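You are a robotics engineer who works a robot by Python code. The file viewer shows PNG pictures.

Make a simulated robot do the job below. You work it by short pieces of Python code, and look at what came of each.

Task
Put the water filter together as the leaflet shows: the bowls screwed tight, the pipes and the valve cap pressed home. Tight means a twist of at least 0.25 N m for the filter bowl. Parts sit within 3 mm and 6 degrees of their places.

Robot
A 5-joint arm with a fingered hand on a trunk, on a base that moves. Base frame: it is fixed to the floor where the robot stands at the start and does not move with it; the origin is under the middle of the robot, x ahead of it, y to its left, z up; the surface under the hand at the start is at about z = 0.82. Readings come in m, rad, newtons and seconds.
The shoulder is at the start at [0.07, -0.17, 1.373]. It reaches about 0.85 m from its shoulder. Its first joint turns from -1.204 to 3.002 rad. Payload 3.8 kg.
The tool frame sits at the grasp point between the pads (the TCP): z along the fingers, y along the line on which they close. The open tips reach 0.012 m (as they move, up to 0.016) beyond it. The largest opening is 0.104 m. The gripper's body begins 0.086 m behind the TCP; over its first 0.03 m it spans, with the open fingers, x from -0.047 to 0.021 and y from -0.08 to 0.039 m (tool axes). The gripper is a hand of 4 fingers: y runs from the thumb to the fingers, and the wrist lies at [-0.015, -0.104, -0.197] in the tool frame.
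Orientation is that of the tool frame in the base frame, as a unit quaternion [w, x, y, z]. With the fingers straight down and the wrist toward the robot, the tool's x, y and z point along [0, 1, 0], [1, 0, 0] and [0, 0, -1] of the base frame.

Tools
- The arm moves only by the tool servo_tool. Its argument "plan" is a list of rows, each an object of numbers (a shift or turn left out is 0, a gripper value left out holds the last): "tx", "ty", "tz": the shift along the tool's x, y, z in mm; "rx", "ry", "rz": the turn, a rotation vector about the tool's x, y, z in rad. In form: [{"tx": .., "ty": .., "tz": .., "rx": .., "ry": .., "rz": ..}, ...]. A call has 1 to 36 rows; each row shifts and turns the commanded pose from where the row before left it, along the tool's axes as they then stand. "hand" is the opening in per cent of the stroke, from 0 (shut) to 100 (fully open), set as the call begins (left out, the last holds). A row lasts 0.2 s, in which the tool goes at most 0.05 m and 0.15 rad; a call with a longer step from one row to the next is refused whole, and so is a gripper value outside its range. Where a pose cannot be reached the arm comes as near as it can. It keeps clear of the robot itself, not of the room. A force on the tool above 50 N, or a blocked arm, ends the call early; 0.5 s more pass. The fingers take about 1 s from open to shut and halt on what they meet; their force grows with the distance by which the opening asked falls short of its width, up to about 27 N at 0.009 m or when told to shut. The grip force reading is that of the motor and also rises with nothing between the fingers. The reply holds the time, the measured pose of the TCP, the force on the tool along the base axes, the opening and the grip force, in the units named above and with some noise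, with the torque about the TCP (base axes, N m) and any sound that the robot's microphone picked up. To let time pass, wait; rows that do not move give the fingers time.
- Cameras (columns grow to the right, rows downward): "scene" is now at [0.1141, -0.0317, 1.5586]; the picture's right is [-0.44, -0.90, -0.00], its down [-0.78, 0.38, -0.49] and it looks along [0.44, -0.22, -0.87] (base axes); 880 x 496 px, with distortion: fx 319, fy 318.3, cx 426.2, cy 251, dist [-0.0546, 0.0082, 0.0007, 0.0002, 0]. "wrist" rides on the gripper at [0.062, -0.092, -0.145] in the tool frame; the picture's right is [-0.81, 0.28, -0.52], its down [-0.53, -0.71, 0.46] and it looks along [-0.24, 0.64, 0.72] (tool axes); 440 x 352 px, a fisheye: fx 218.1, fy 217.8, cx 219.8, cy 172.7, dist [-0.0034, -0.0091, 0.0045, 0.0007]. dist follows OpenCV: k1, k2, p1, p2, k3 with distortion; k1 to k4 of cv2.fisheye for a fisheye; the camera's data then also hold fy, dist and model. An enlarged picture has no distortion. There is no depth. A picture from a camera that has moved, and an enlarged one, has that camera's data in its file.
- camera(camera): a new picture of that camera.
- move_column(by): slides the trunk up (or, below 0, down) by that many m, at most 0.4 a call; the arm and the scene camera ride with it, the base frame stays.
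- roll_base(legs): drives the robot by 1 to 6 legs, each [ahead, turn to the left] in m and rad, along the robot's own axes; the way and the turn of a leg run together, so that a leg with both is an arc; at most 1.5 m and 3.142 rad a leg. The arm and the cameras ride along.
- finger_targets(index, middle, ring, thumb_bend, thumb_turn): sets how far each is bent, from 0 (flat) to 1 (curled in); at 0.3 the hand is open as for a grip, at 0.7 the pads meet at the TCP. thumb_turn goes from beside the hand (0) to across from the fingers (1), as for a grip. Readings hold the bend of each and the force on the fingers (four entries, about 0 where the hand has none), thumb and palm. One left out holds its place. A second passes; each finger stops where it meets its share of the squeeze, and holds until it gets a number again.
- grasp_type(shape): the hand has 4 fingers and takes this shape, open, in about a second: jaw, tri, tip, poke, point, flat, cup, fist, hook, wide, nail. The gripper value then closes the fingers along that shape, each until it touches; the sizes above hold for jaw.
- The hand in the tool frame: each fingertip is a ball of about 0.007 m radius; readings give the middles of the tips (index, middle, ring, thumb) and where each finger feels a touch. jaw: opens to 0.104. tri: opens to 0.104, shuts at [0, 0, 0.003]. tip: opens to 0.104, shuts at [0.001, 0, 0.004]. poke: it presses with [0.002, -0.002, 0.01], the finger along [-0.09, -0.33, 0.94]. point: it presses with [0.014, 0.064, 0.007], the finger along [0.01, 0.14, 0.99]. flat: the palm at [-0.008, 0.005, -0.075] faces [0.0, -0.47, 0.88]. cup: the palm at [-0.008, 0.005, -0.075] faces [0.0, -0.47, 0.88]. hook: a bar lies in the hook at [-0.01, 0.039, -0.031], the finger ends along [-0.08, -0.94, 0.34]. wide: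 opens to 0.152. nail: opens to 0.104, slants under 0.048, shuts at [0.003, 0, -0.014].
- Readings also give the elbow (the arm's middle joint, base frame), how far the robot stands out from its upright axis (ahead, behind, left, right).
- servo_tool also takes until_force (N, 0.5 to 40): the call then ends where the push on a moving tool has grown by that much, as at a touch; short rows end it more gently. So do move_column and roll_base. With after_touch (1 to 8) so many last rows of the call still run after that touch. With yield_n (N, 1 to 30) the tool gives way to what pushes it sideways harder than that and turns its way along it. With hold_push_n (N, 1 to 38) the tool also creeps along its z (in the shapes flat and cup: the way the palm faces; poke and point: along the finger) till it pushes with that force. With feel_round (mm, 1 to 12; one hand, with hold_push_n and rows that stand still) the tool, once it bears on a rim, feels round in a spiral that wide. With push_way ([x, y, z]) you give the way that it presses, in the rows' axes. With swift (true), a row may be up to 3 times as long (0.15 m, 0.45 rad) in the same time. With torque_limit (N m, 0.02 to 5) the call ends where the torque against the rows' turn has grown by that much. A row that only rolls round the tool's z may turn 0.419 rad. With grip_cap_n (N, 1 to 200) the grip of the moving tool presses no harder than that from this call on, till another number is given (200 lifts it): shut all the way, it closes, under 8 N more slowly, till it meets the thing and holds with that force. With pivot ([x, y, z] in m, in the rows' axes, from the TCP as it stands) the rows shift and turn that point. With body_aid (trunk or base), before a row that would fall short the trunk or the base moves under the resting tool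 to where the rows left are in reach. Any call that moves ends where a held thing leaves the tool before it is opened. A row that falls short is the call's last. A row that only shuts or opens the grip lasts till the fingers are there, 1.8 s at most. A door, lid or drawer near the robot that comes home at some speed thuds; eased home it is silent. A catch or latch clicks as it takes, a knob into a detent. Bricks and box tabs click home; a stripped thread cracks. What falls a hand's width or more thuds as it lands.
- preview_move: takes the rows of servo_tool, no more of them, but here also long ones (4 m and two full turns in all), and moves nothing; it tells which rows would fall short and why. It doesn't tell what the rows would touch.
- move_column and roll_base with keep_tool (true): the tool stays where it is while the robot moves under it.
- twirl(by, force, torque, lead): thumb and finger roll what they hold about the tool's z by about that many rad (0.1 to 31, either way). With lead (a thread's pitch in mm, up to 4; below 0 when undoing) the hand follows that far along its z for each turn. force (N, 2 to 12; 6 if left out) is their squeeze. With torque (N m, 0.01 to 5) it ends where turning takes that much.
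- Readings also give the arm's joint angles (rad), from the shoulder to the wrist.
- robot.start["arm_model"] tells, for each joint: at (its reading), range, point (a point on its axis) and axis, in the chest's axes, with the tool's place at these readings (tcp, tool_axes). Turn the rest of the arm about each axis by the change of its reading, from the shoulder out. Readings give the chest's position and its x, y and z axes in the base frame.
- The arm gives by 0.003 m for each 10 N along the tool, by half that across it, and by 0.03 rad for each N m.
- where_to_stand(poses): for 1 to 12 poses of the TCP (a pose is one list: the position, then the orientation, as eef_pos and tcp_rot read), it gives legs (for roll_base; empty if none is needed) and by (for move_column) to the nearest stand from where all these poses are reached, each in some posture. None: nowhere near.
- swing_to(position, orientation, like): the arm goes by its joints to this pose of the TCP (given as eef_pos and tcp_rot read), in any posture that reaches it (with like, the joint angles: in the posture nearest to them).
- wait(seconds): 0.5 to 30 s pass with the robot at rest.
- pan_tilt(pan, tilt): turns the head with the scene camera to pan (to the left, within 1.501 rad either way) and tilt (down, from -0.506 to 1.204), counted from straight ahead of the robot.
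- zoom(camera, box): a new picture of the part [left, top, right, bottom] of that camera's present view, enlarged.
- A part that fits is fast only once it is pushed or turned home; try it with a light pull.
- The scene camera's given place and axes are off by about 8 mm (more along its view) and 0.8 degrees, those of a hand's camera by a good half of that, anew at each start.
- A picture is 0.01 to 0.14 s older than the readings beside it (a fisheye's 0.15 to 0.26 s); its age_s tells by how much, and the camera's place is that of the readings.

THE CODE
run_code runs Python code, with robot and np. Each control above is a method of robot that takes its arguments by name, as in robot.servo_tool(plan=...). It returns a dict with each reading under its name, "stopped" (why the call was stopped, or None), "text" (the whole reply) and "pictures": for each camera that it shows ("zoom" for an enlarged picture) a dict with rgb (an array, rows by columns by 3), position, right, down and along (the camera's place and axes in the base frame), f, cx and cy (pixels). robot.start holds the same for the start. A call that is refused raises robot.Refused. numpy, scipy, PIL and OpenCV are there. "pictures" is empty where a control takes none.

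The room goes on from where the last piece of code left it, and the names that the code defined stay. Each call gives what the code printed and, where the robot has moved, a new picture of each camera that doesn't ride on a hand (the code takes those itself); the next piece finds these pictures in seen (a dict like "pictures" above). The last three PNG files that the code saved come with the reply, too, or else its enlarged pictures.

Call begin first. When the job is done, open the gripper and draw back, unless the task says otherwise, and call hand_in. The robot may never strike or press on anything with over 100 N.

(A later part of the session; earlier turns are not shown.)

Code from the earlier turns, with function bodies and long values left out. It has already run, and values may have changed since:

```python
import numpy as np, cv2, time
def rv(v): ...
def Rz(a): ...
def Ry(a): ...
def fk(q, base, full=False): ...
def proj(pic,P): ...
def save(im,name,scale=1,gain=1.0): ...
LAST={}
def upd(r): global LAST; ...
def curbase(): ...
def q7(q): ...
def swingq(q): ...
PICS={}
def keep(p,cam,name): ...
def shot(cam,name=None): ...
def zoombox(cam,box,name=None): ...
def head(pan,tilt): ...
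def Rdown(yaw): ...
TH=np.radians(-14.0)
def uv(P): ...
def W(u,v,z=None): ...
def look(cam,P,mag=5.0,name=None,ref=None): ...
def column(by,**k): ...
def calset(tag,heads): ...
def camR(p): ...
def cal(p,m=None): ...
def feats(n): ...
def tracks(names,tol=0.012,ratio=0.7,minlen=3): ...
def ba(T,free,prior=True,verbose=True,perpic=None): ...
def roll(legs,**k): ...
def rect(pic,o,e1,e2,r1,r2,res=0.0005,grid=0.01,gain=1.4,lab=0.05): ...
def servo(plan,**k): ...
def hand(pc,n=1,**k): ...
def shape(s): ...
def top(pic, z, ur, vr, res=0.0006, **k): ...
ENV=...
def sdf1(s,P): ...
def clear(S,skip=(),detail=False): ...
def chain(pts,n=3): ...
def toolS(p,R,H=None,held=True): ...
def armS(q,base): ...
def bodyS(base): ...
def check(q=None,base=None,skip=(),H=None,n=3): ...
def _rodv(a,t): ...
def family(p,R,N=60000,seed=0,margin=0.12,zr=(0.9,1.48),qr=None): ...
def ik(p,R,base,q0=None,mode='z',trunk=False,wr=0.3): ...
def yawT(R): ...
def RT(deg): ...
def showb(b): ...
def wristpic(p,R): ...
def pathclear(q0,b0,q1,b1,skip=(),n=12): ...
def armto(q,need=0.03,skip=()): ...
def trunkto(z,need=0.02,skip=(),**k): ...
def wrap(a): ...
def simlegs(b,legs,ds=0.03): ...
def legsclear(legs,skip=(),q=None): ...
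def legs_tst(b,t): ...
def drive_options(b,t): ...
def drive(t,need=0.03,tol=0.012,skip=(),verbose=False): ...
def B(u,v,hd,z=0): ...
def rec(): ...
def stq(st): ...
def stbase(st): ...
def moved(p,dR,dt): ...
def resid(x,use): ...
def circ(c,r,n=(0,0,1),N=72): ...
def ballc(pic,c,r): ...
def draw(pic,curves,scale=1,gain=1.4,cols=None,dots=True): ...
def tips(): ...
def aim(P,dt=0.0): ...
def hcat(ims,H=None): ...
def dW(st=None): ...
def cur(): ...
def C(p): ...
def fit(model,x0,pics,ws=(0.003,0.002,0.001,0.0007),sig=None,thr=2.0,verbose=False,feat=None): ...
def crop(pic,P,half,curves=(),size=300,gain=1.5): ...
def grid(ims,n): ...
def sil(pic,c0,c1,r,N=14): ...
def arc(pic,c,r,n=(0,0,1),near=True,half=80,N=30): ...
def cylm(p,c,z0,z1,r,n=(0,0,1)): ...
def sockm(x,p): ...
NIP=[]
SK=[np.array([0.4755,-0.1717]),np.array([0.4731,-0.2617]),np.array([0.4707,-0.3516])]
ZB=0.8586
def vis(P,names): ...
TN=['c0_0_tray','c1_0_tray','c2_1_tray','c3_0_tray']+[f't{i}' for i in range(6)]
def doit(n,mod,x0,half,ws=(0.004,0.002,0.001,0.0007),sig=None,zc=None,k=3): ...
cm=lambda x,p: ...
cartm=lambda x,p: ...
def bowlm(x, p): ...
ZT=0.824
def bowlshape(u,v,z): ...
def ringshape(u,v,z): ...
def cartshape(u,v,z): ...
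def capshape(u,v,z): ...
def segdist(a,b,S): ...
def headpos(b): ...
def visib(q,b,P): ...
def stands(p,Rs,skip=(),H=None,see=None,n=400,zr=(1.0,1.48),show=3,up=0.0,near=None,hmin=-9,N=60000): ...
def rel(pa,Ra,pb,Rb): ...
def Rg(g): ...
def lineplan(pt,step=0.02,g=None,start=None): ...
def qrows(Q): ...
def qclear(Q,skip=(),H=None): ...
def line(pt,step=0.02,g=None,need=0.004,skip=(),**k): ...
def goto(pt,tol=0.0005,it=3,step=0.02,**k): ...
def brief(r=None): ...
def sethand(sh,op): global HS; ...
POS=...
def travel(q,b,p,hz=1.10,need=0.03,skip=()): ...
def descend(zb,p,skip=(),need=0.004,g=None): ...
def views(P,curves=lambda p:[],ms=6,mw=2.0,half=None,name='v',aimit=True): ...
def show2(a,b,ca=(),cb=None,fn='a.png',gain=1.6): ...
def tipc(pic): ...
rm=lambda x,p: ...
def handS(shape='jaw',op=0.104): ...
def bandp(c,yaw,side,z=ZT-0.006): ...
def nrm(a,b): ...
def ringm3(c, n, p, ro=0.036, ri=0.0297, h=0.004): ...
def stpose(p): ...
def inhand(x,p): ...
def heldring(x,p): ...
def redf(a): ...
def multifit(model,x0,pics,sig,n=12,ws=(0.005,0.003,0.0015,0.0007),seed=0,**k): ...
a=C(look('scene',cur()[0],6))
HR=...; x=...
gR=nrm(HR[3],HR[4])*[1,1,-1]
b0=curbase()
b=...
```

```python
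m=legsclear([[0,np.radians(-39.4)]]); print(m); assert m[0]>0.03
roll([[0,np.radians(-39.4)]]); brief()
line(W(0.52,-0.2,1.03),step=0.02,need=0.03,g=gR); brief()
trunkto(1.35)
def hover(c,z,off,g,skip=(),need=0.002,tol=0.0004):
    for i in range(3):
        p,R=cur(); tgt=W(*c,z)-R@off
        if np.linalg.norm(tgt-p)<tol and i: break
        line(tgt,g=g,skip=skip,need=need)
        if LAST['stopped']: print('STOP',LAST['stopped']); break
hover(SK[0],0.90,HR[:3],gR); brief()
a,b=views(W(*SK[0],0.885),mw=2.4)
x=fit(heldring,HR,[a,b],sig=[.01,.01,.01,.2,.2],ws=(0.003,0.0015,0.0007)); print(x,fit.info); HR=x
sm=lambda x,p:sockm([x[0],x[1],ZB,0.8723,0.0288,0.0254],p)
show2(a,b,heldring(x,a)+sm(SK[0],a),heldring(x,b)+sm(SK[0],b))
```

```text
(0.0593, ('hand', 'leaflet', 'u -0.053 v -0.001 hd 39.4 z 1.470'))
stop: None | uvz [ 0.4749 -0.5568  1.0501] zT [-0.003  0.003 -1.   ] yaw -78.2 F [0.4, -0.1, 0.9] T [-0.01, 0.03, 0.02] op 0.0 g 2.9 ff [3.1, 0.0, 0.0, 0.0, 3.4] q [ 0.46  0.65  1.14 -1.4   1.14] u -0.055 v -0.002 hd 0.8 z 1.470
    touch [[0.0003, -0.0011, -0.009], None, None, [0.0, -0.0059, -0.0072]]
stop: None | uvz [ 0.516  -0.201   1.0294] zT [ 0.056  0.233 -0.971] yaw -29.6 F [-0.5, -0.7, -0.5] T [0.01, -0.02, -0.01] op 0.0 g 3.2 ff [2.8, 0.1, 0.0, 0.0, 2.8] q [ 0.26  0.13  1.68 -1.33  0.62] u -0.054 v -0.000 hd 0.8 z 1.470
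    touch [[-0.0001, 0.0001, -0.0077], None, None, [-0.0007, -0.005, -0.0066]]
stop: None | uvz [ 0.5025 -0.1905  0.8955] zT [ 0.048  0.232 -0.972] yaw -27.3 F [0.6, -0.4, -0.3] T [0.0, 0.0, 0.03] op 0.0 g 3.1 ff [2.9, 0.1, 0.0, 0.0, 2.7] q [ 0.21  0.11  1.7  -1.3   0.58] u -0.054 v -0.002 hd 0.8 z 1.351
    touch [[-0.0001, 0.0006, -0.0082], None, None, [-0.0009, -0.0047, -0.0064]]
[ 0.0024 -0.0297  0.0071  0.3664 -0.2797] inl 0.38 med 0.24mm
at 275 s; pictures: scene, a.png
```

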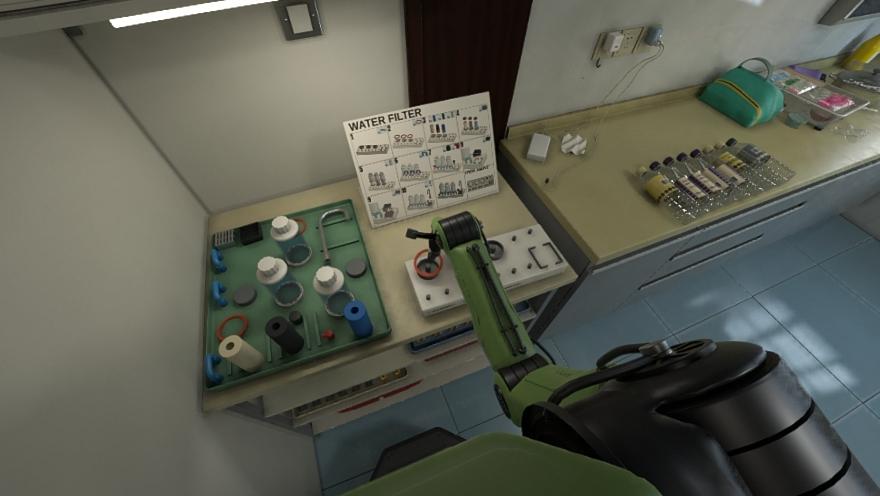

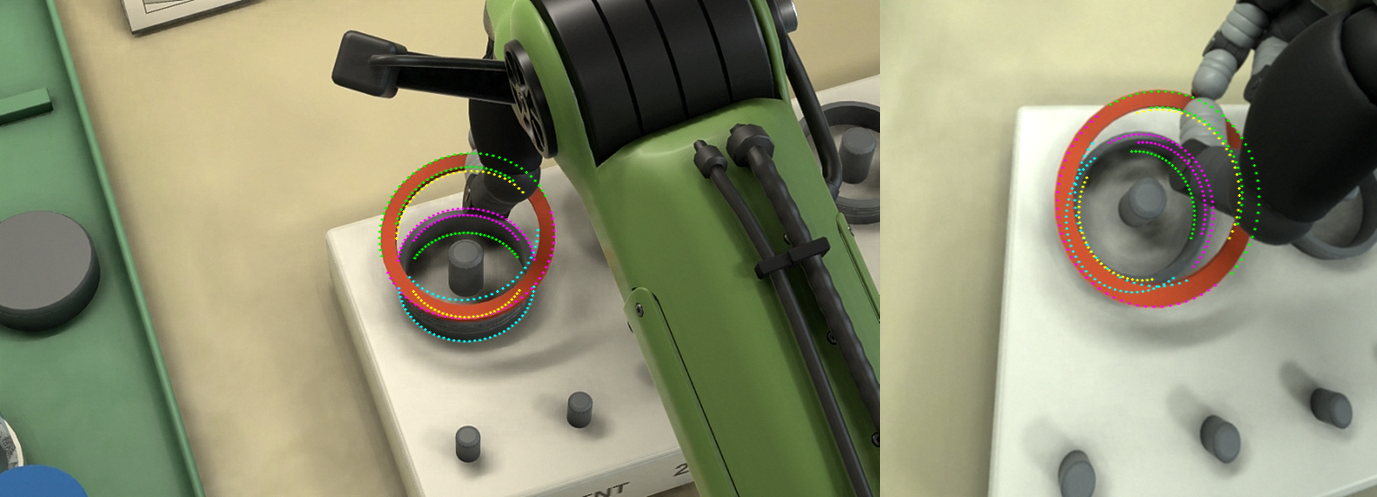

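```python
def measring(x0,n=6):
    p=inhand(x0,{'state':LAST})[0]
    a,b=views(p,mw=2.4,aimit=False)
    x=multifit(heldring,x0,[a,b],[.002,.002,.003,.08,.08],n=n,ws=(0.003,0.0015,0.0007),feat=redf,thr=4)
    c,nn=inhand(x,a); print('ring',x,fit.info,'world',uv(c),uv(nn)); return x,a,b
x=multifit(heldring,HR,[a,b],[.002,.002,.003,.08,.08],n=6,ws=(0.003,0.0015,0.0007),feat=redf,thr=4); print(x,fit.info); HR=x
y=fit(sm,SK[0],[b],ws=(0.002,0.001,0.0007)); print('socket by wrist',y-SK[0],fit.info)
nt=nrm(HR[3],HR[4])*[1,1,-1]
g=nt+np.array([0,0.11,0]); g/=np.linalg.norm(g); print(g)
HELD=np.zeros((0,4))
hover(SK[0],0.884,HR[:3],g); brief(); print(check())
HR,a,b=measring(HR,4)
show2(a,b,heldring(HR,a)+sm(SK[0],a),heldring(HR,b)+sm(SK[0],b))
```

```text
[ 0.0017 -0.0293  0.0089  0.3031 -0.339 ] inl 0.44 med 0.16mm
socket by wrist [0.0014 0.0006] inl 0.47 med 0.13mm
[ 0.2839 -0.2044 -0.9368]
stop: None | uvz [ 0.4957 -0.1946  0.8856] zT [ 0.039  0.35  -0.936] yaw -40.9 F [0.1, 0.7, 0.0] T [0.01, -0.01, 0.02] op 0.0 g 2.7 ff [2.7, 0.0, 0.1, 0.0, 2.7] q [ 0.23  0.12  1.66 -1.39  0.86] u -0.054 v -0.002 hd 0.8 z 1.351
    touch [[0.0001, -0.0011, -0.008], None, None, [0.0004, -0.0042, -0.007]]
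{'hand': [('socks', 0.019), ('fbase', 0.0318), ('nips', 0.0714)], 'arm': [('nips', 0.152), ('fbase', 0.1589)], 'body': [('wallL', 0.079)]}
ring [ 0.0018 -0.0312  0.0072  0.3115 -0.3611] inl 0.46 med 0.15mm world [ 0.474  -0.1709  0.8858] [-0.0874  0.0848  0.9926]
at 276 s; pictures: scene, a.png
```

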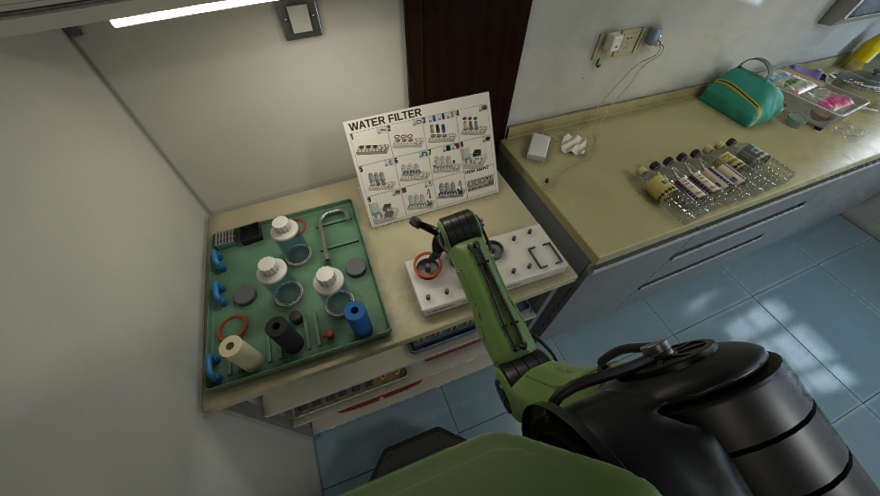

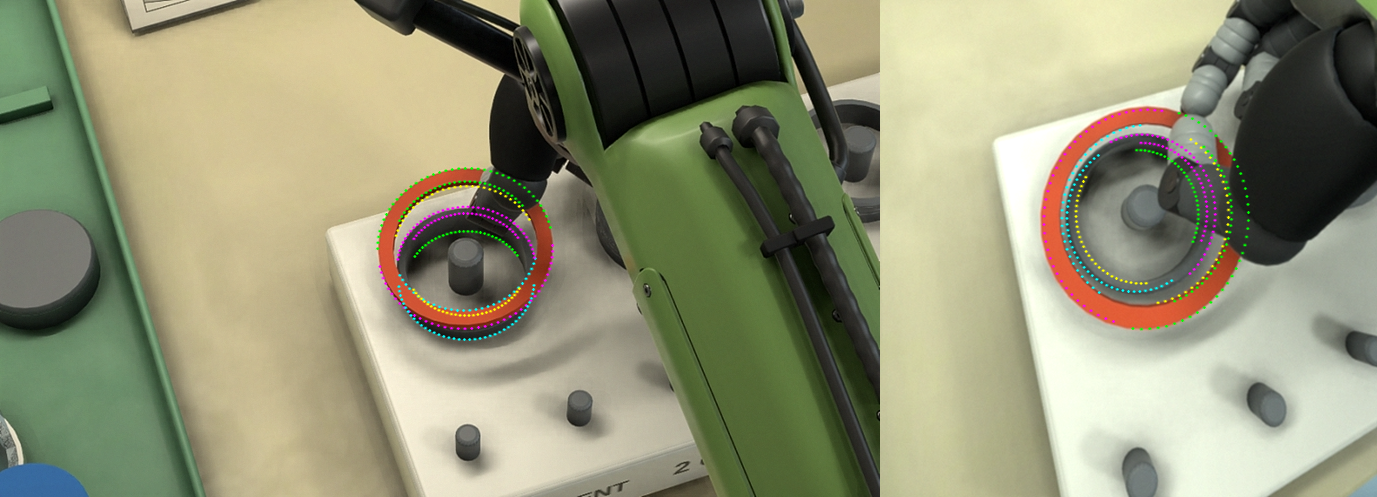

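```python
src=r'''
def shifted(p,d):
    q=dict(p); q['position']=p['position']+d; return q
def basem(p,d,socks=(0,1,2),nips=range(9),pegs=(0,1,2)):
    cs=[]; d=np.array(d)
    H,Wd=p['rgb'].shape[:2]
    def inview(P):
        c=proj(p,P)[0]; return 0<c[0]<Wd and 0<c[1]<H and (P-p['position'])@p['along']>0.02
    for k in socks:
        if inview(W(*SK[k],ZB)): cs+=sockm([*SK[k],ZB,0.8723,0.0288,0.0254],p)
    for k in pegs:
        if inview(W(*SK[k],ZB)): cs+=cylm(p,W(*SK[k]),ZB,0.8808,0.0073)
    for k in nips:
        if inview(W(*NIP[k][:2],ZB)): cs+=cylm(p,W(*NIP[k][:2]),ZB,0.8713,0.00485)
    return [c-d for c in cs]
def align(p,**k):
    d=fit(lambda x,q:basem(q,x,**k),[0,0,0],[p],ws=(0.002,0.001,0.0006),sig=[.002]*3)
    align.info='d %s %s'%((uv(d)*1000).round(1),fit.info); return shifted(p,d)
def worldring(x,p): return ringm3(W(*x[:3]),Rz(TH)@nrm(x[3],x[4]),p)
def nudge(d,g=None,**k):
    """relative move by d (table axes), tilt kept"""
    p,R=cur(); k.setdefault('need',None); return line(p+W(*d),g=R.T@[0,0,1.] if g is None else g,**k)
'''
open('/workdir/lib18.py','w').write(src); exec(src)
def ringworld(x0):
    a,b=views(W(*x0[:3]),mw=2.0,aimit=False); b=align(b); print(align.info)
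    x=fit(worldring,x0,[a,b],sig=[.01,.01,.01,.2,.2],ws=(0.002,0.001,0.0006),feat=redf,thr=4); print('ring',x,fit.info); return x,a,b
xw,a,b=ringworld([0.474,-0.1709,0.8858,-0.087,0.085])
nudge([*(SK[0]-xw[:2]),-0.005]); brief()
xw,a,b=ringworld([*SK[0],xw[2]-0.005,*xw[3:]])
show2(a,b,worldring(xw,a)+sm(SK[0],a),worldring(xw,b)+sm(SK[0],b))
```

```text
d [-0.2 -0.2 -1.9] inl 0.49 med 0.12mm
ring [ 0.4743 -0.1707  0.8857 -0.0968  0.0635] inl 0.50 med 0.18mm
stop: None | uvz [ 0.4965 -0.1957  0.8802] zT [ 0.041  0.347 -0.937] yaw -40.8 F [0.6, -0.8, -0.7] T [0.0, -0.01, -0.01] op 0.0 g 2.9 ff [2.8, 0.1, 0.0, 0.1, 2.8] q [ 0.23  0.12  1.64 -1.37  0.86] u -0.054 v -0.002 hd 0.8 z 1.351
    touch [[0.0003, 0.0, -0.0084], None, None, [-0.0004, -0.0048, -0.0071]]
d [-0.3  0.4  1.9] inl 0.21 med 0.43mm
ring [ 0.4765 -0.1727  0.8783 -0.0914  0.0955] inl 0.45 med 0.08mm
at 277 s; pictures: scene, a.png
```

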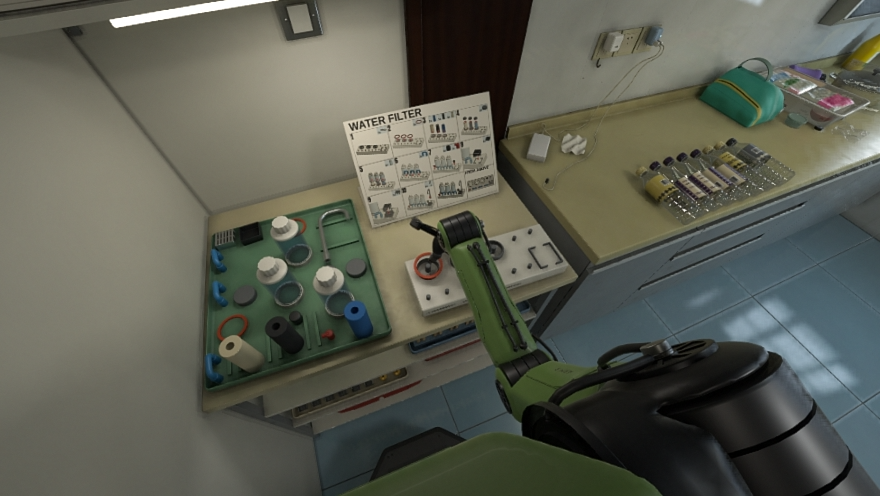

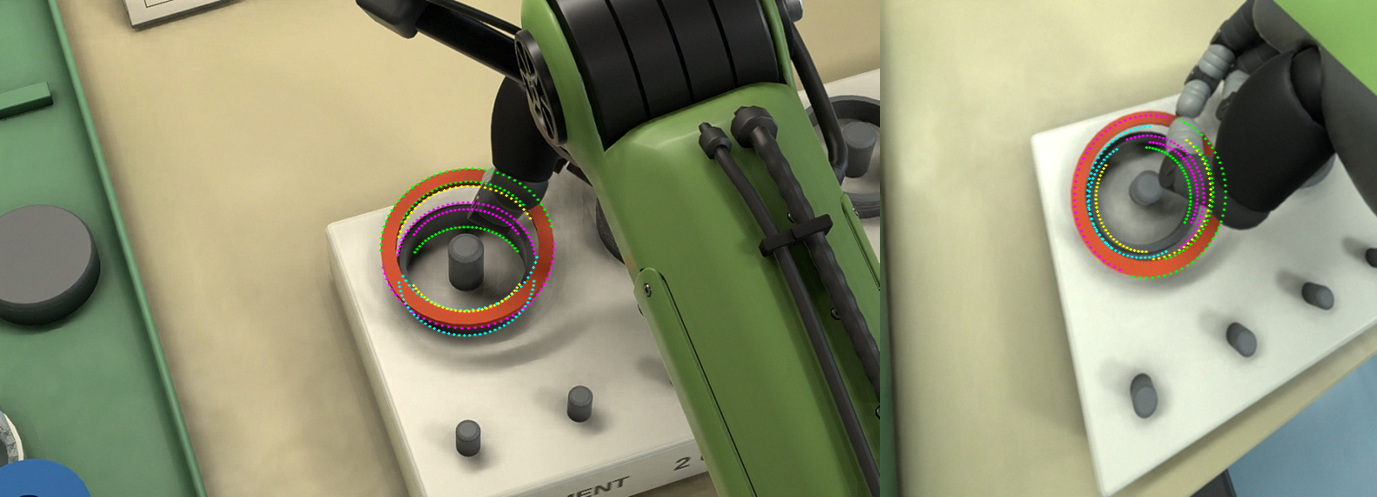

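```python
src=r'''
ALD=np.zeros(3)
def align(p,n=5,**k):
    global ALD
    best=None; rg=np.random.default_rng(0)
    for i in range(n):
        x0=[ALD,np.zeros(3)][i] if i<2 else ALD+rg.standard_normal(3)*0.0012
        d=fit(lambda x,q:basem(q,x,**k),x0,[p],ws=(0.0012,0.0006),sig=[.002]*3); s=float(fit.info.split()[1])
        if best is None or s>best[0]: best=(s,d,fit.info)
    ALD=best[1]; align.info='d %s %s'%((uv(ALD)*1000).round(1),best[2]); return shifted(p,ALD)
'''
open('/workdir/lib19.py','w').write(src); exec(src)
ALD=W(-0.0002,-0.0002,-0.0019)
xw,a,b=ringworld([*SK[0],0.8805,-0.09,0.08])
nudge([*(SK[0]-xw[:2]),0.0]); 
column(0.8735-xw[2],until_force=1.5); brief()
xw,a,b=ringworld([*SK[0],0.8735,*xw[3:]])
show2(a,b,worldring(xw,a)[:3],worldring(xw,b)[:3])
```

```text
d [-0.2  0.  -1.1] inl 0.17 med 0.44mm
ring [ 0.4769 -0.1728  0.8775 -0.0939  0.091 ] inl 0.47 med 0.12mm
stop: None | uvz [ 0.4953 -0.1946  0.8766] zT [ 0.04   0.349 -0.936] yaw -40.8 F [-0.2, 1.0, -0.5] T [0.04, -0.02, -0.02] op 0.0 g 3.1 ff [2.9, 0.0, 0.1, 0.1, 2.8] q [ 0.22  0.12  1.65 -1.37  0.86] u -0.054 v -0.002 hd 0.8 z 1.347
    touch [[0.0001, -0.0004, -0.0078], None, None, [0.0001, -0.0056, -0.0071]]
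d [-0.6 -0.2 -2.1] inl 0.27 med 0.38mm
ring [ 0.474  -0.1709  0.8761 -0.0859  0.0748] inl 0.47 med 0.17mm
at 278 s; pictures: scene, a.png
```

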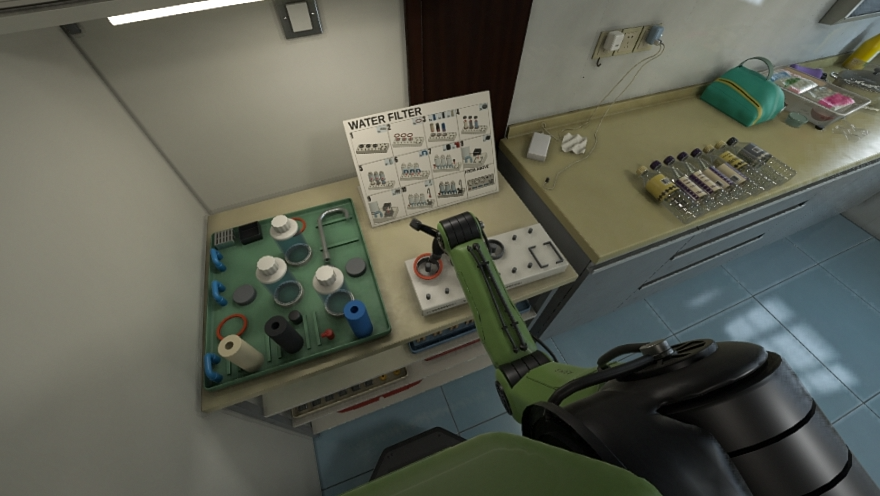

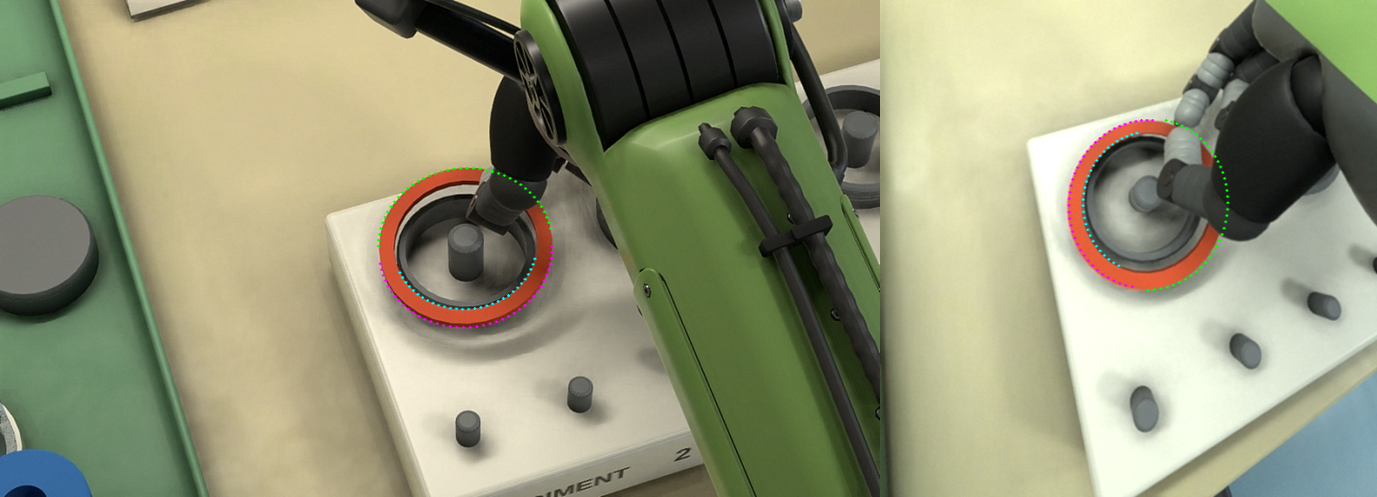

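```python
src=r'''
ALD=np.zeros(6)
def moved6(p,x,P0):
    dR=rv(x[3:]); return moved(p,dR,P0-dR@P0+x[:3])
def align(p,n=5,P0=None,**k):
    global ALD
    P0=stpose(p)[0] if P0 is None else P0
    cs=basem(p,np.zeros(3),**k)
    def mod(x,q):
        dR=rv(x[3:]); return [(c-P0-x[:3])@dR+P0 for c in cs]
    best=None; rg=np.random.default_rng(0)
    for i in range(n):
        x0=[ALD,np.zeros(6)][i] if i<2 else ALD+np.r_[rg.standard_normal(3)*0.001,0,0,0]
        d=fit(mod,x0,[p],ws=(0.002,0.0012,0.0006),sig=[.001]*3+[.005]*3); s=float(fit.info.split()[1])
        if best is None or s>best[0]: best=(s,d,fit.info)
    ALD=best[1]; align.info='d %s r %s %s'%((uv(ALD[:3])*1000).round(1),(uv(ALD[3:])*1000).round(1),best[2]); return moved6(p,ALD,P0)
'''
open('/workdir/lib19.py','w').write(src); exec(src)
b=align(C('v_w')); print(align.info)
x=fit(worldring,xw,[a,b],sig=[.01,.01,.01,.2,.2],ws=(0.002,0.001,0.0006),feat=redf,thr=4); print('ring',x,fit.info)
x1=fit(worldring,xw,[b],sig=[.01,.01,.01,.2,.2],ws=(0.002,0.001,0.0006),feat=redf,thr=4); print('ring wrist only',x1,fit.info)
print({k:v for k,v in PICS['v_w'].items() if k in('f','cx','cy')})
save(draw(b,basem(b,np.zeros(3)),2,1.1),'a.png')
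```

```text
d [-1.4 -0.8  0.8] r [-2.1 -4.8 -1. ] inl 0.50 med 0.12mm
ring [ 0.4734 -0.1709  0.8771 -0.0802  0.0841] inl 0.51 med 0.17mm
ring wrist only [ 0.4731 -0.1708  0.8782 -0.0894 -0.0129] inl 0.49 med 0.17mm
{'f': 304.6, 'cx': 256.5, 'cy': 61.7}
at 278 s; pictures: a.png
```

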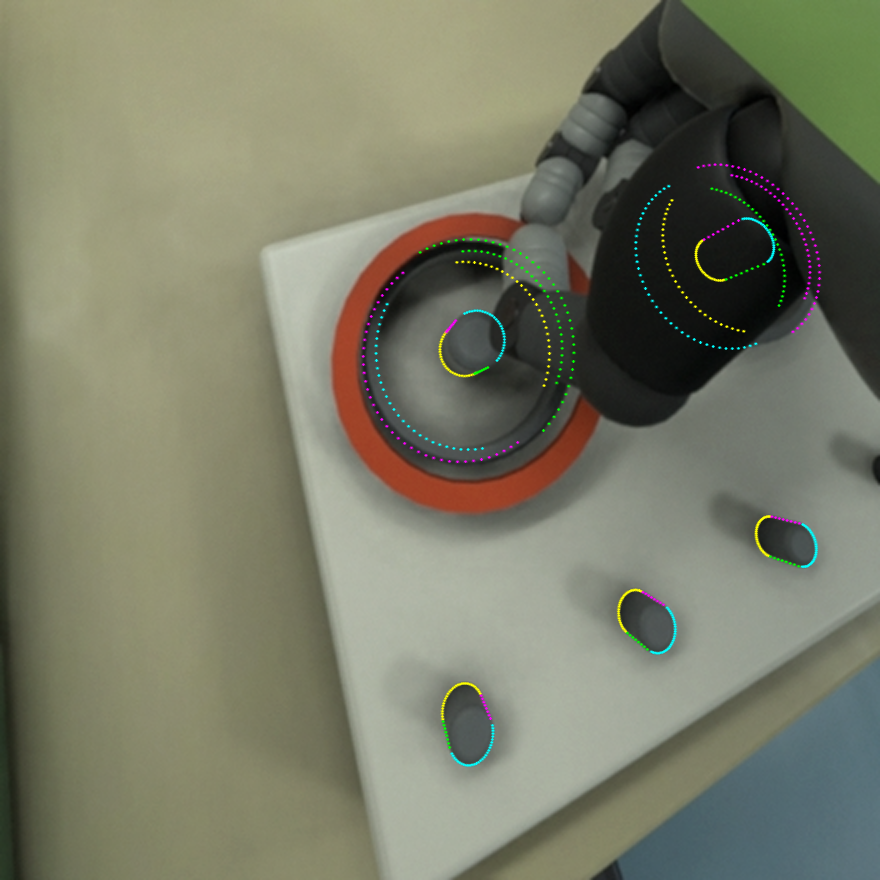

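```python
nudge([0.0017,-0.0007,0]); column(-0.0045,until_force=1.5); brief()
xw,a,b=ringworld([*SK[0],0.8725,*x[3:]])
if np.linalg.norm(xw[:2]-SK[0])<0.0012:
    column(-0.003,until_force=1.5); brief()
    hand(12,4); brief()
    column(0.03)
    a,b=views(W(*SK[0],0.865),mw=2.4,aimit=False)
show2(a,b)
```

```text
stop: None | uvz [ 0.4981 -0.1955  0.872 ] zT [ 0.04   0.349 -0.936] yaw -40.8 F [0.1, 0.1, 0.0] T [0.0, 0.01, -0.02] op 0.0 g 3.0 ff [2.8, 0.1, 0.0, 0.0, 2.7] q [ 0.23  0.12  1.64 -1.36  0.86] u -0.054 v -0.002 hd 0.8 z 1.344
    touch [[0.0, 0.0, -0.0081], None, None, [0.0, -0.005, -0.0073]]
d [-1.9 -1.   1.2] r [-1.9 -6.7 -0.8] inl 0.53 med 0.12mm
ring [ 0.4755 -0.1721  0.8731 -0.0794  0.0917] inl 0.51 med 0.12mm
stop: None | uvz [ 0.4976 -0.1948  0.869 ] zT [ 0.041  0.347 -0.937] yaw -40.8 F [0.1, 0.6, -0.1] T [0.0, -0.02, -0.01] op 0.0 g 2.9 ff [2.8, 0.1, 0.0, 0.0, 2.7] q [ 0.23  0.12  1.64 -1.36  0.86] u -0.054 v -0.002 hd 0.8 z 1.342
    touch [[0.0001, -0.0002, -0.0084], None, None, [0.0002, -0.0051, -0.0066]]
stop: None | uvz [ 0.4974 -0.1946  0.8688] zT [ 0.04   0.349 -0.936] yaw -40.8 F [-0.11, -0.18, 0.0] T [-0.01, 0.01, 0.01] op 0.0125 g 0.1 ff [0.0, 0.0, 0.0, 0.0, 0.0] q [ 0.23  0.12  1.63 -1.36  0.86] u -0.054 v -0.002 hd 0.8 z 1.342
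at 283 s; pictures: scene, a.png
```

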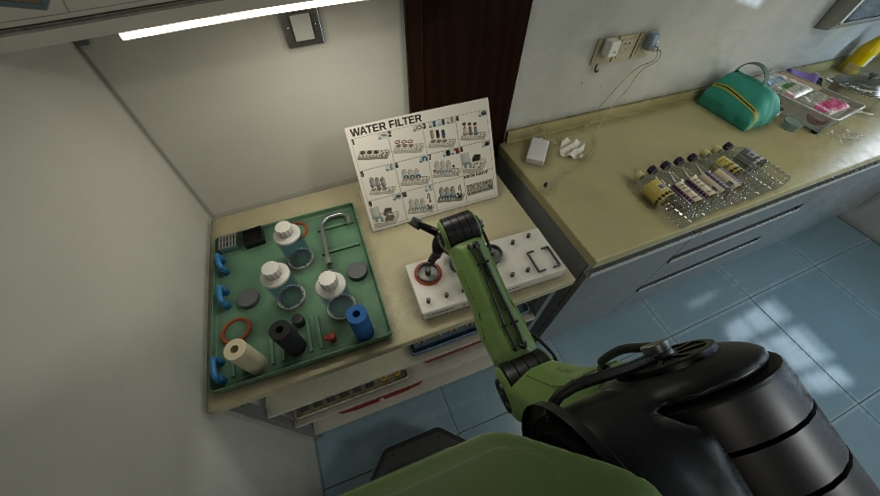

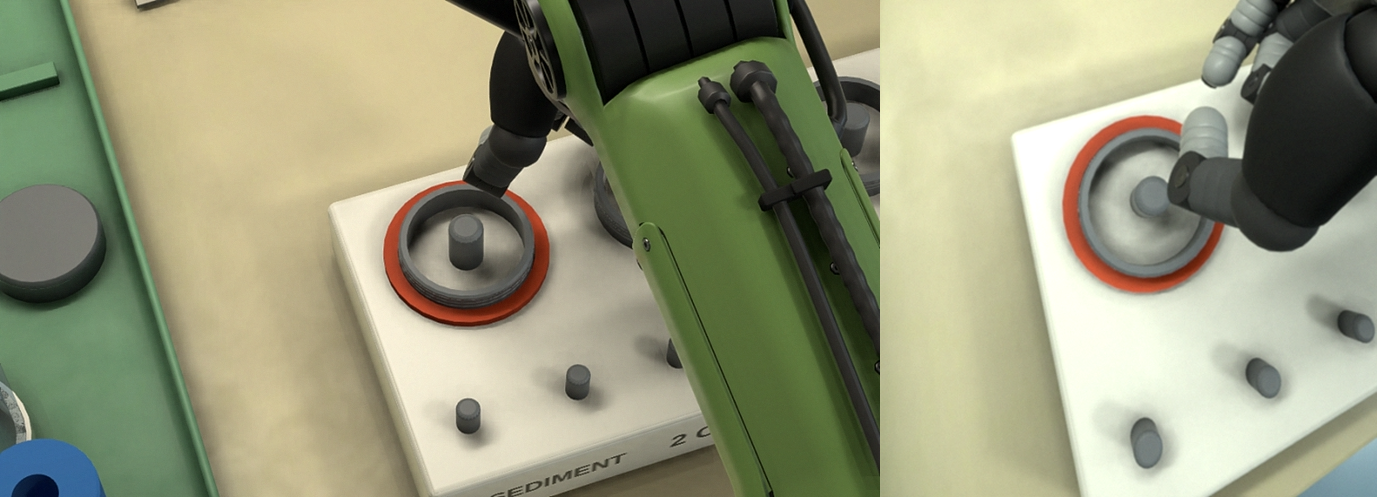

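```python
def outring(x,p): return worldring(x,p)[:2]
b=align(b); print(align.info)
x=multifit(outring,[*SK[0],0.861,0,0],[a,b],[.001,.001,.003,.08,.08],n=5,ws=(0.002,0.001,0.0006),feat=redf,thr=4); print(x,fit.info)
save(hcat([crop(p,W(*SK[0],0.862),0.045,outring([*SK[0],ZB,0,0],p),420,1.2) for p in (a,b)]),'a.png')
```

```text
d [-1.2 -1.2 -1.6] r [-2.6 -3.  -2.2] inl 0.49 med 0.09mm
[ 0.4763 -0.1722  0.8584  0.0169 -0.0077] inl 0.73 med 0.12mm
at 283 s; pictures: a.png
```

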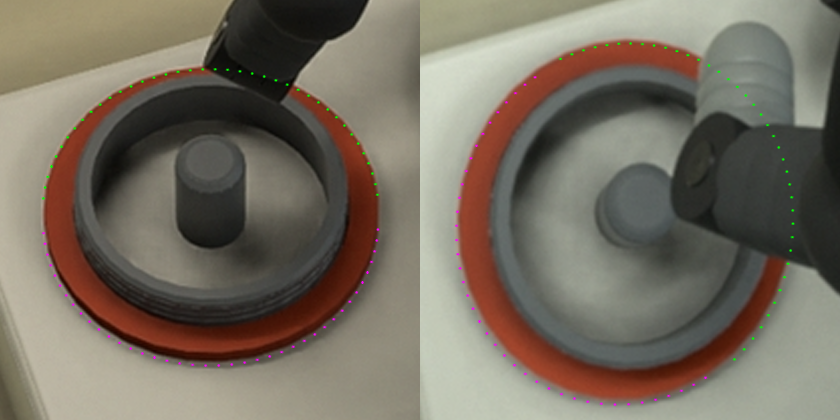

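```python
ENV['ringA']=ringshape(*SK[0],ZB)
ps=vis(W(0.503,0.324,0.83),TN)
xC=multifit(worldring,[0.504,0.324,0.828,0.08,0],ps,[.002,.002,.002,.05,.05],n=4,ws=(0.003,0.0015,0.0007),feat=redf,thr=4); print(xC,fit.info)
ps2=vis(W(0.775,0.144,0.83),TN)
xB=fit(rm,POS['ringB'],ps2,feat=redf,thr=4); print(xB,fit.info)
save(hcat([crop(p,W(*xC[:3]),0.06,worldring(xC,p),350,2.2) for p in ps[2:6]]),'a.png')
POS['ringC']=tuple(xC[:2]); POS['ringB']=tuple(xB)
ENV['rails']=[('box',0.39,0.482,v-0.004,v+0.004,ZT,ZT+0.007) for v in (0.334,0.310,0.243,0.219,0.151,0.127)]
Hn=handS('nail',0.017)
for n,ys in (('ringC',(15,30,40,50,60)),('ringB',(-80,-60,-45,-30,0,30,45))):
  for side in (1,-1):
    print(n,'side',side)
    for y in ys: stands(bandp(POS[n],y,side),[RT(y)],skip=(n,'table'),H=Hn,show=1,n=200,hmin=-0.001)
```

```text
[0.5043 0.3228 0.8262 0.1286 0.0153] inl 0.54 med 0.20mm
[0.7755 0.1444] inl 0.23 med 0.34mm
ringC side 1
yaw 15 hand ('pipe2', -0.0177)
yaw 30 hand ('pipe2', -0.0032)
yaw 40 hand ('pipe2', -0.0056)
yaw 50 hand ('pipe2', -0.0047)
yaw 60 hand ('wallL', -0.0118)
ringC side -1
yaw 15 hand ('cream', -0.014)
yaw 30 hand ('cream', -0.0117)
yaw 40 hand ('cream', -0.0046)
yaw 50 ('rails', 0.0035) sc 1.84 [-0.55  0.78  0.61  0.01  1.7 ] u -0.071 v -0.092 hd 121.5 z 1.460 ('black', 0.0234) vis 0.000
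yaw 60 ('rails', 0.0057) sc 1.89 [-0.51  0.75  0.62  0.13  1.44] u -0.058 v -0.063 hd 116.0 z 1.473 ('black', 0.025) vis 0.000
ringB side 1
yaw -80 hand ('spout', -0.0097)
yaw -60 hand ('spout', -0.005)
yaw -45 hand ('trayrim', -0.0046)
yaw -30 hand ('trayrim', -0.0083)
yaw 0 hand ('trayrim', -0.01)
yaw 30 hand ('bowl1', -0.0089)
yaw 45 hand ('bowl1', -0.014)
ringB side -1
yaw -80 ('drip', 0.005) sc 1.02 [ 0.78  0.92  0.41 -1.69  1.92] u 0.003 v 0.019 hd 77.2 z 1.195 ('bowl2', 0.0153) vis 0.000
yaw -60 ('bowl1', 0.0145) sc 1.47 [ 0.6   0.79  0.44 -1.35  1.77] u -0.003 v 0.029 hd 73.7 z 1.299 ('bowl2', 0.0294) vis 0.000
yaw -45 hand ('bowl1', -0.005)
yaw -30 hand ('bowl1', -0.0269)
yaw 0 hand ('bowl1', -0.035)
yaw 30 hand ('bowl1', -0.0175)
yaw 45 none ('bowl1', 0.0006)
at 283 s; pictures: a.png
```

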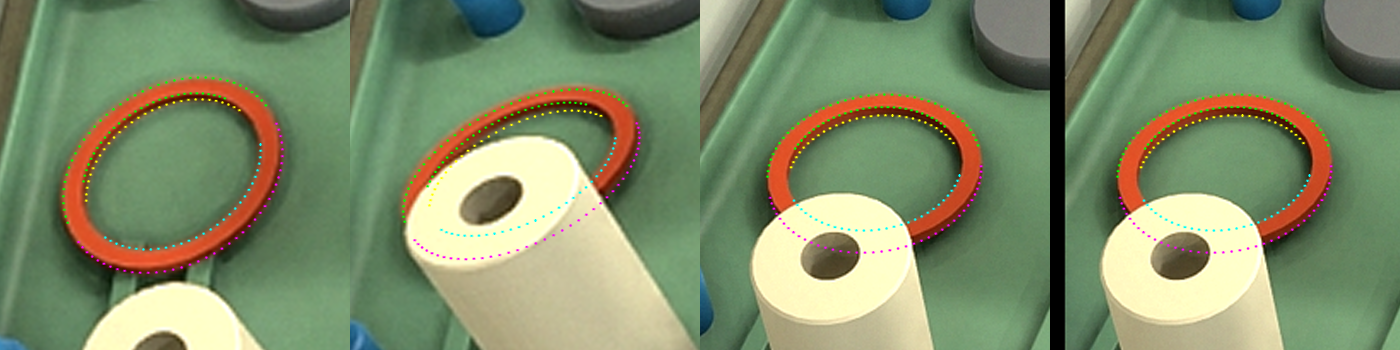

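```python
def Rtilt(yaw,n):
    """tool z along -n (table axes), tool y about at yaw"""
    z=-W(*n); z/=np.linalg.norm(z); y=RT(yaw)[:,1]; y=y-z*(z@y); y/=np.linalg.norm(y); return np.stack([np.cross(y,z),y,z],1)
nC=nrm(0.125,0.012); Ht=handS('tri',0.082)
cC=np.array([0.5043,0.3228,0.8285])
for y in (35,45,55):
    R=Rtilt(y,nC); p=W(*cC)+W(*nC)*0.002-R[:,2]*0.0075
    S=toolS(p,R,Ht); print(y,'tip heights',[(round(S[i,2]-ZT,4)) for i in (0,13,23)])
    SC=stands(p,[R],skip=('ringC','table'),H=Ht,show=2,n=400,see=W(*cC))
```

```text
35 tip heights [np.float64(0.0162), np.float64(0.0052), np.float64(0.0042)]
yaw 35 ('pipe2', 0.0006) sc 2.92 [ 1.09 -0.04  0.58 -1.13  0.08] u -0.168 v -0.032 hd 36.7 z 1.177 ('black', 0.0514) vis 0.019
yaw 35 ('pipe2', 0.0006) sc 2.91 [ 1.04  0.11  0.62 -1.12  0.23] u -0.138 v -0.122 hd 52.0 z 1.195 ('black', 0.0517) vis 0.018
45 tip heights [np.float64(0.0156), np.float64(0.0059), np.float64(0.0046)]
yaw 45 ('trayrim', 0.0045) sc 2.88 [ 1.09 -0.04  0.58 -1.11  0.11] u -0.085 v -0.163 hd 48.2 z 1.176 ('bowl2', 0.048) vis 0.020
yaw 45 ('trayrim', 0.0045) sc 2.84 [ 1.1   0.05  0.59 -1.14  0.19] u -0.064 v -0.213 hd 57.0 z 1.165 ('black', 0.0469) vis 0.019
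55 tip heights [np.float64(0.0149), np.float64(0.0068), np.float64(0.0052)]
yaw 55 ('trayrim', 0.0007) sc 2.17 [ 1.1  -0.09  0.52 -1.05  0.1 ] u 0.008 v -0.253 hd 55.3 z 1.182 ('bowl2', 0.0335) vis 0.021
yaw 55 ('trayrim', 0.0007) sc 2.17 [ 1.07 -0.08  0.53 -1.03  0.11] u 0.012 v -0.255 hd 56.4 z 1.198 ('bowl2', 0.0335) vis 0.020
at 283 s; pictures: none, as the robot has not moved
```

```python
line(cur()[0]+[0,0,0.14],need=0.02)
sethand('tri',0.082)
pC=W(0.5043,0.3228,0.8367)
SC=stands(pC,[RT(45)],skip=('ringC','table'),show=2,n=800,see=W(*cC),N=120000,near=B(-0.08,-0.1,45))
sc,q,b,ac,v=SC[0]
travel(q,b,pC,hz=1.05); brief(); print(check())
```

```text
yaw 45 ('trayrim', 0.0058) sc 2.66 [ 0.85  0.02  0.55 -0.75  0.02] u -0.115 v -0.088 hd 46.7 z 1.313 ('cream', 0.0472) vis 0.010
yaw 45 ('trayrim', 0.0058) sc 2.65 [ 0.94  0.01  0.6  -0.9   0.01] u -0.133 v -0.104 hd 46.2 z 1.248 ('cream', 0.0472) vis 0.010
Traceback (most recent call last):
  File "code69", line 7, in <module>
    travel(q,b,pC,hz=1.05); brief(); print(check())
    ~~~~~~^^^^^^^^^^^^^^^^
RuntimeError: line too close (0.0116, ('hand', 'wallL', 2))
at 301 s; pictures: scene
```

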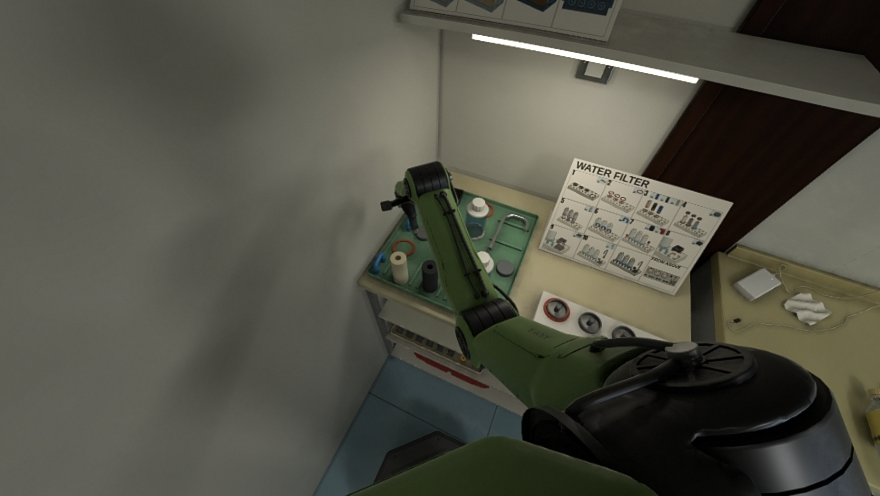

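```python
goto(np.array([*pC[:2],1.01]),need=0.008,tol=0.001); brief()
descend(1.33,pC+[0,0,0.02],need=0.004,skip=('ringC',)); brief(); print(check(skip=('ringC',)))
a,b=views(W(*cC),mw=2.2)
x=fit(worldring,xC,[b],sig=[.005,.005,.0005,.01,.01],ws=(0.003,0.0015,0.0007),feat=redf,thr=4); print(x,fit.info)
show2(a,b,worldring(x,a)+tipc(a),worldring(x,b)+tipc(b))
```

```text
stop: None | uvz [0.5028 0.324  1.0092] zT [-0.001  0.002 -1.   ] yaw 44.9 F [-0.1, -0.2, -0.2] T [0.03, 0.02, 0.01] op 0.0807 g 0.0 ff [0.0, 0.0, 0.0, 0.1, 0.1] q [ 0.85  0.02  0.61 -0.81  0.02] u -0.117 v -0.088 hd 46.5 z 1.472
stop: None | uvz [0.5058 0.3224 0.8578] zT [-0.002  0.001 -1.   ] yaw 44.9 F [0.4, 0.2, 0.0] T [0.01, 0.01, -0.03] op 0.0807 g 0.1 ff [0.1, 0.1, 0.0, 0.0, 0.1] q [ 0.87  0.02  0.53 -0.76  0.02] u -0.116 v -0.090 hd 46.5 z 1.329
{'hand': [('wallL', 0.011), ('pipe2', 0.0139), ('trayrim', 0.0163)], 'arm': [('cream', 0.0694), ('black', 0.071)], 'body': [('table', 0.1545)]}
[0.5031 0.3233 0.8269 0.1267 0.0073] inl 0.73 med 0.09mm
at 309 s; pictures: scene, a.png
```

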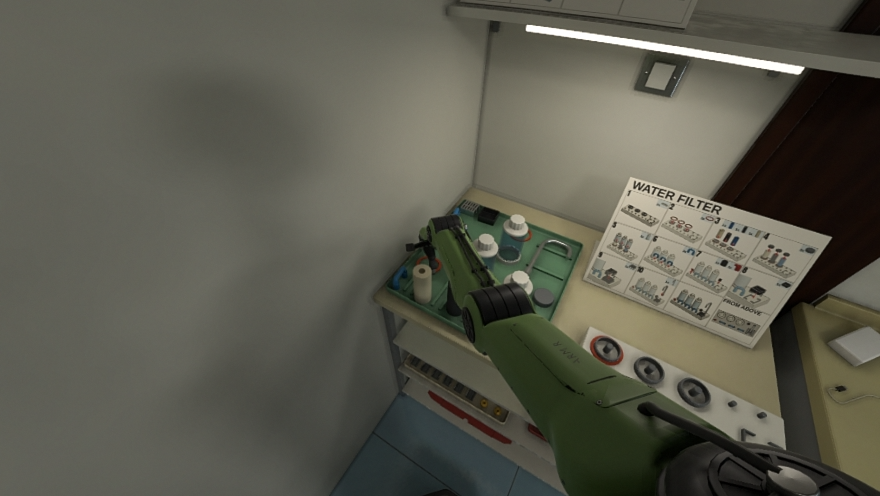

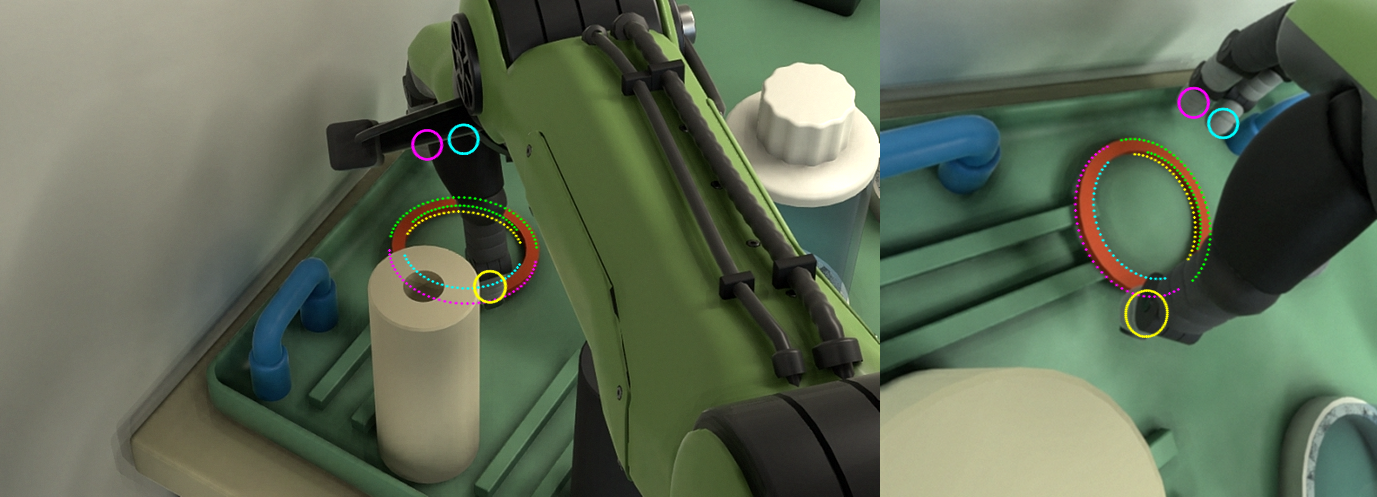

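```python
sk=('ringC','table')
goto(W(0.5033,0.3232,0.862),need=0.002,skip=sk,tol=0.0008); brief()
column(-0.018); column(-0.012,until_force=2.0); brief()
servo([{}]*3,hold_push_n=2.5)
servo([{}]*8,hand=0,grip_cap_n=4,hold_push_n=2.5); brief(); print(LAST['fingertips'])
column(0.012); brief()
b=C(look('wrist',cur()[0],2.5)); save(draw(b,[],1.0),'a.png')
```

```text
stop: None | uvz [0.5047 0.3223 0.8617] zT [-0.001 -0.002 -1.   ] yaw 44.9 F [0.6, -0.1, 0.6] T [0.04, -0.01, 0.0] op 0.0807 g 0.1 ff [0.0, 0.0, 0.0, 0.0, 0.1] q [ 0.86  0.02  0.57 -0.79  0.02] u -0.116 v -0.090 hd 46.5 z 1.329
stop: the force on the tool changed by as much as was asked; the commanded pose is now the measured one | uvz [0.5062 0.3226 0.8364] zT [ 0.004  0.001 -1.   ] yaw 45.1 F [-0.4, -0.7, -0.1] T [0.01, -0.04, -0.05] op 0.0807 g 0.0 ff [0.0, 0.3, 0.0, 0.0, 0.1] q [ 0.86  0.02  0.58 -0.78  0.02] u -0.117 v -0.089 hd 46.5 z 1.302
    touch [None, [-0.013, 0.0493, 0.0124], None, None]
stop: None | uvz [0.5045 0.3225 0.8364] zT [ 0.003  0.003 -1.   ] yaw 45.2 F [0.35, 0.15, 2.71] T [0.02, -0.06, 0.01] op 0.0638 g 3.9 ff [2.0, 2.2, 0.0, 0.1, 3.8] q [ 0.86  0.02  0.58 -0.78  0.02] u -0.118 v -0.089 hd 46.5 z 1.302
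    touch [[0.0081, 0.0369, 0.0076], [-0.0099, 0.0382, 0.0102], None, [0.0011, -0.0347, 0.0021]]
[[0.0089, 0.04, 0.0035], [-0.0086, 0.0388, 0.0043], [-0.0251, -0.0065, -0.0615], [-0.0001, -0.0398, 0.0027]]
stop: None | uvz [0.5046 0.3232 0.8466] zT [ 0.004  0.001 -1.   ] yaw 45.2 F [0.9, 0.6, -0.3] T [0.0, 0.0, 0.0] op 0.0593 g 4.0 ff [0.5, 4.0, 0.0, 0.0, 3.0] q [ 0.86  0.02  0.57 -0.78  0.02] u -0.117 v -0.089 hd 46.5 z 1.313
    touch [[0.007, 0.0366, 0.0112], [-0.0056, 0.0388, 0.0103], None, [0.0012, -0.031, -0.0003]]
at 317 s; pictures: scene, a.png
```

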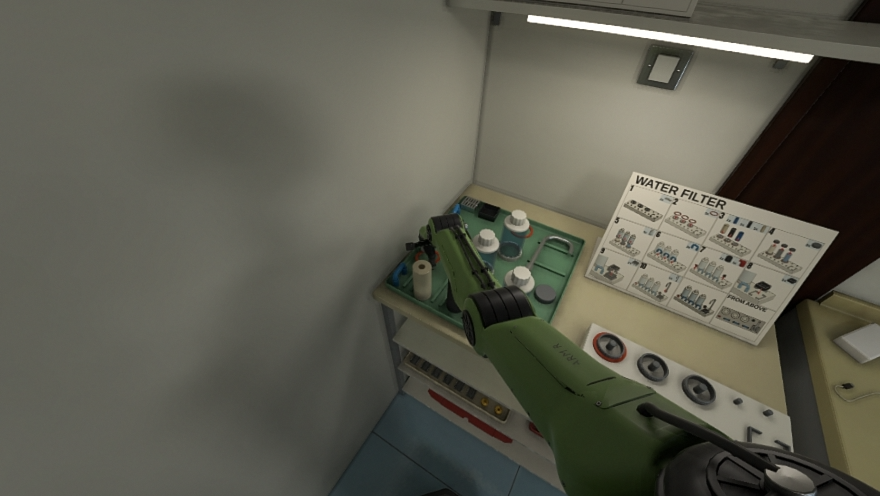

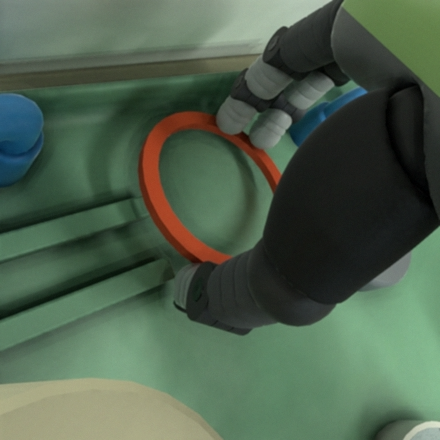

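```python
del ENV['ringC']
def wring(x0,n=8,sig=(.003,.003,.004,.12,.12)):
    b=C(look('wrist',inhand(np.array(x0),{'state':LAST})[0],2.6,'hr'))
    x=multifit(heldring,x0,[b],sig,n=n,ws=(0.003,0.0015,0.0007),feat=redf,thr=4); print('in hand',x,fit.info); return x,b
HR,b=wring([0,0.002,0.008,0,0.15])
column(0.03); upd(robot.wait(seconds=2)); brief()
HR,b=wring(HR,3)
save(draw(b,heldring(HR,b),1.0),'a.png')
```

```text
in hand [0.0014 0.0069 0.0094 0.0108 0.2103] inl 0.59 med 0.07mm
stop: None | uvz [0.5054 0.3231 0.8785] zT [ 0.005  0.003 -1.   ] yaw 45.2 F [0.12, -0.08, -0.03] T [0.0, 0.0, -0.01] op 0.0579 g 3.5 ff [0.4, 4.2, 0.0, 0.1, 3.2] q [ 0.86  0.02  0.56 -0.78  0.02] u -0.119 v -0.088 hd 46.5 z 1.344
    touch [[0.008, 0.0374, 0.0107], [-0.0059, 0.0393, 0.0122], None, [0.0009, -0.0304, 0.0004]]
in hand [0.0008 0.0059 0.0114 0.0284 0.2151] inl 0.59 med 0.07mm
at 320 s; pictures: scene, a.png
```

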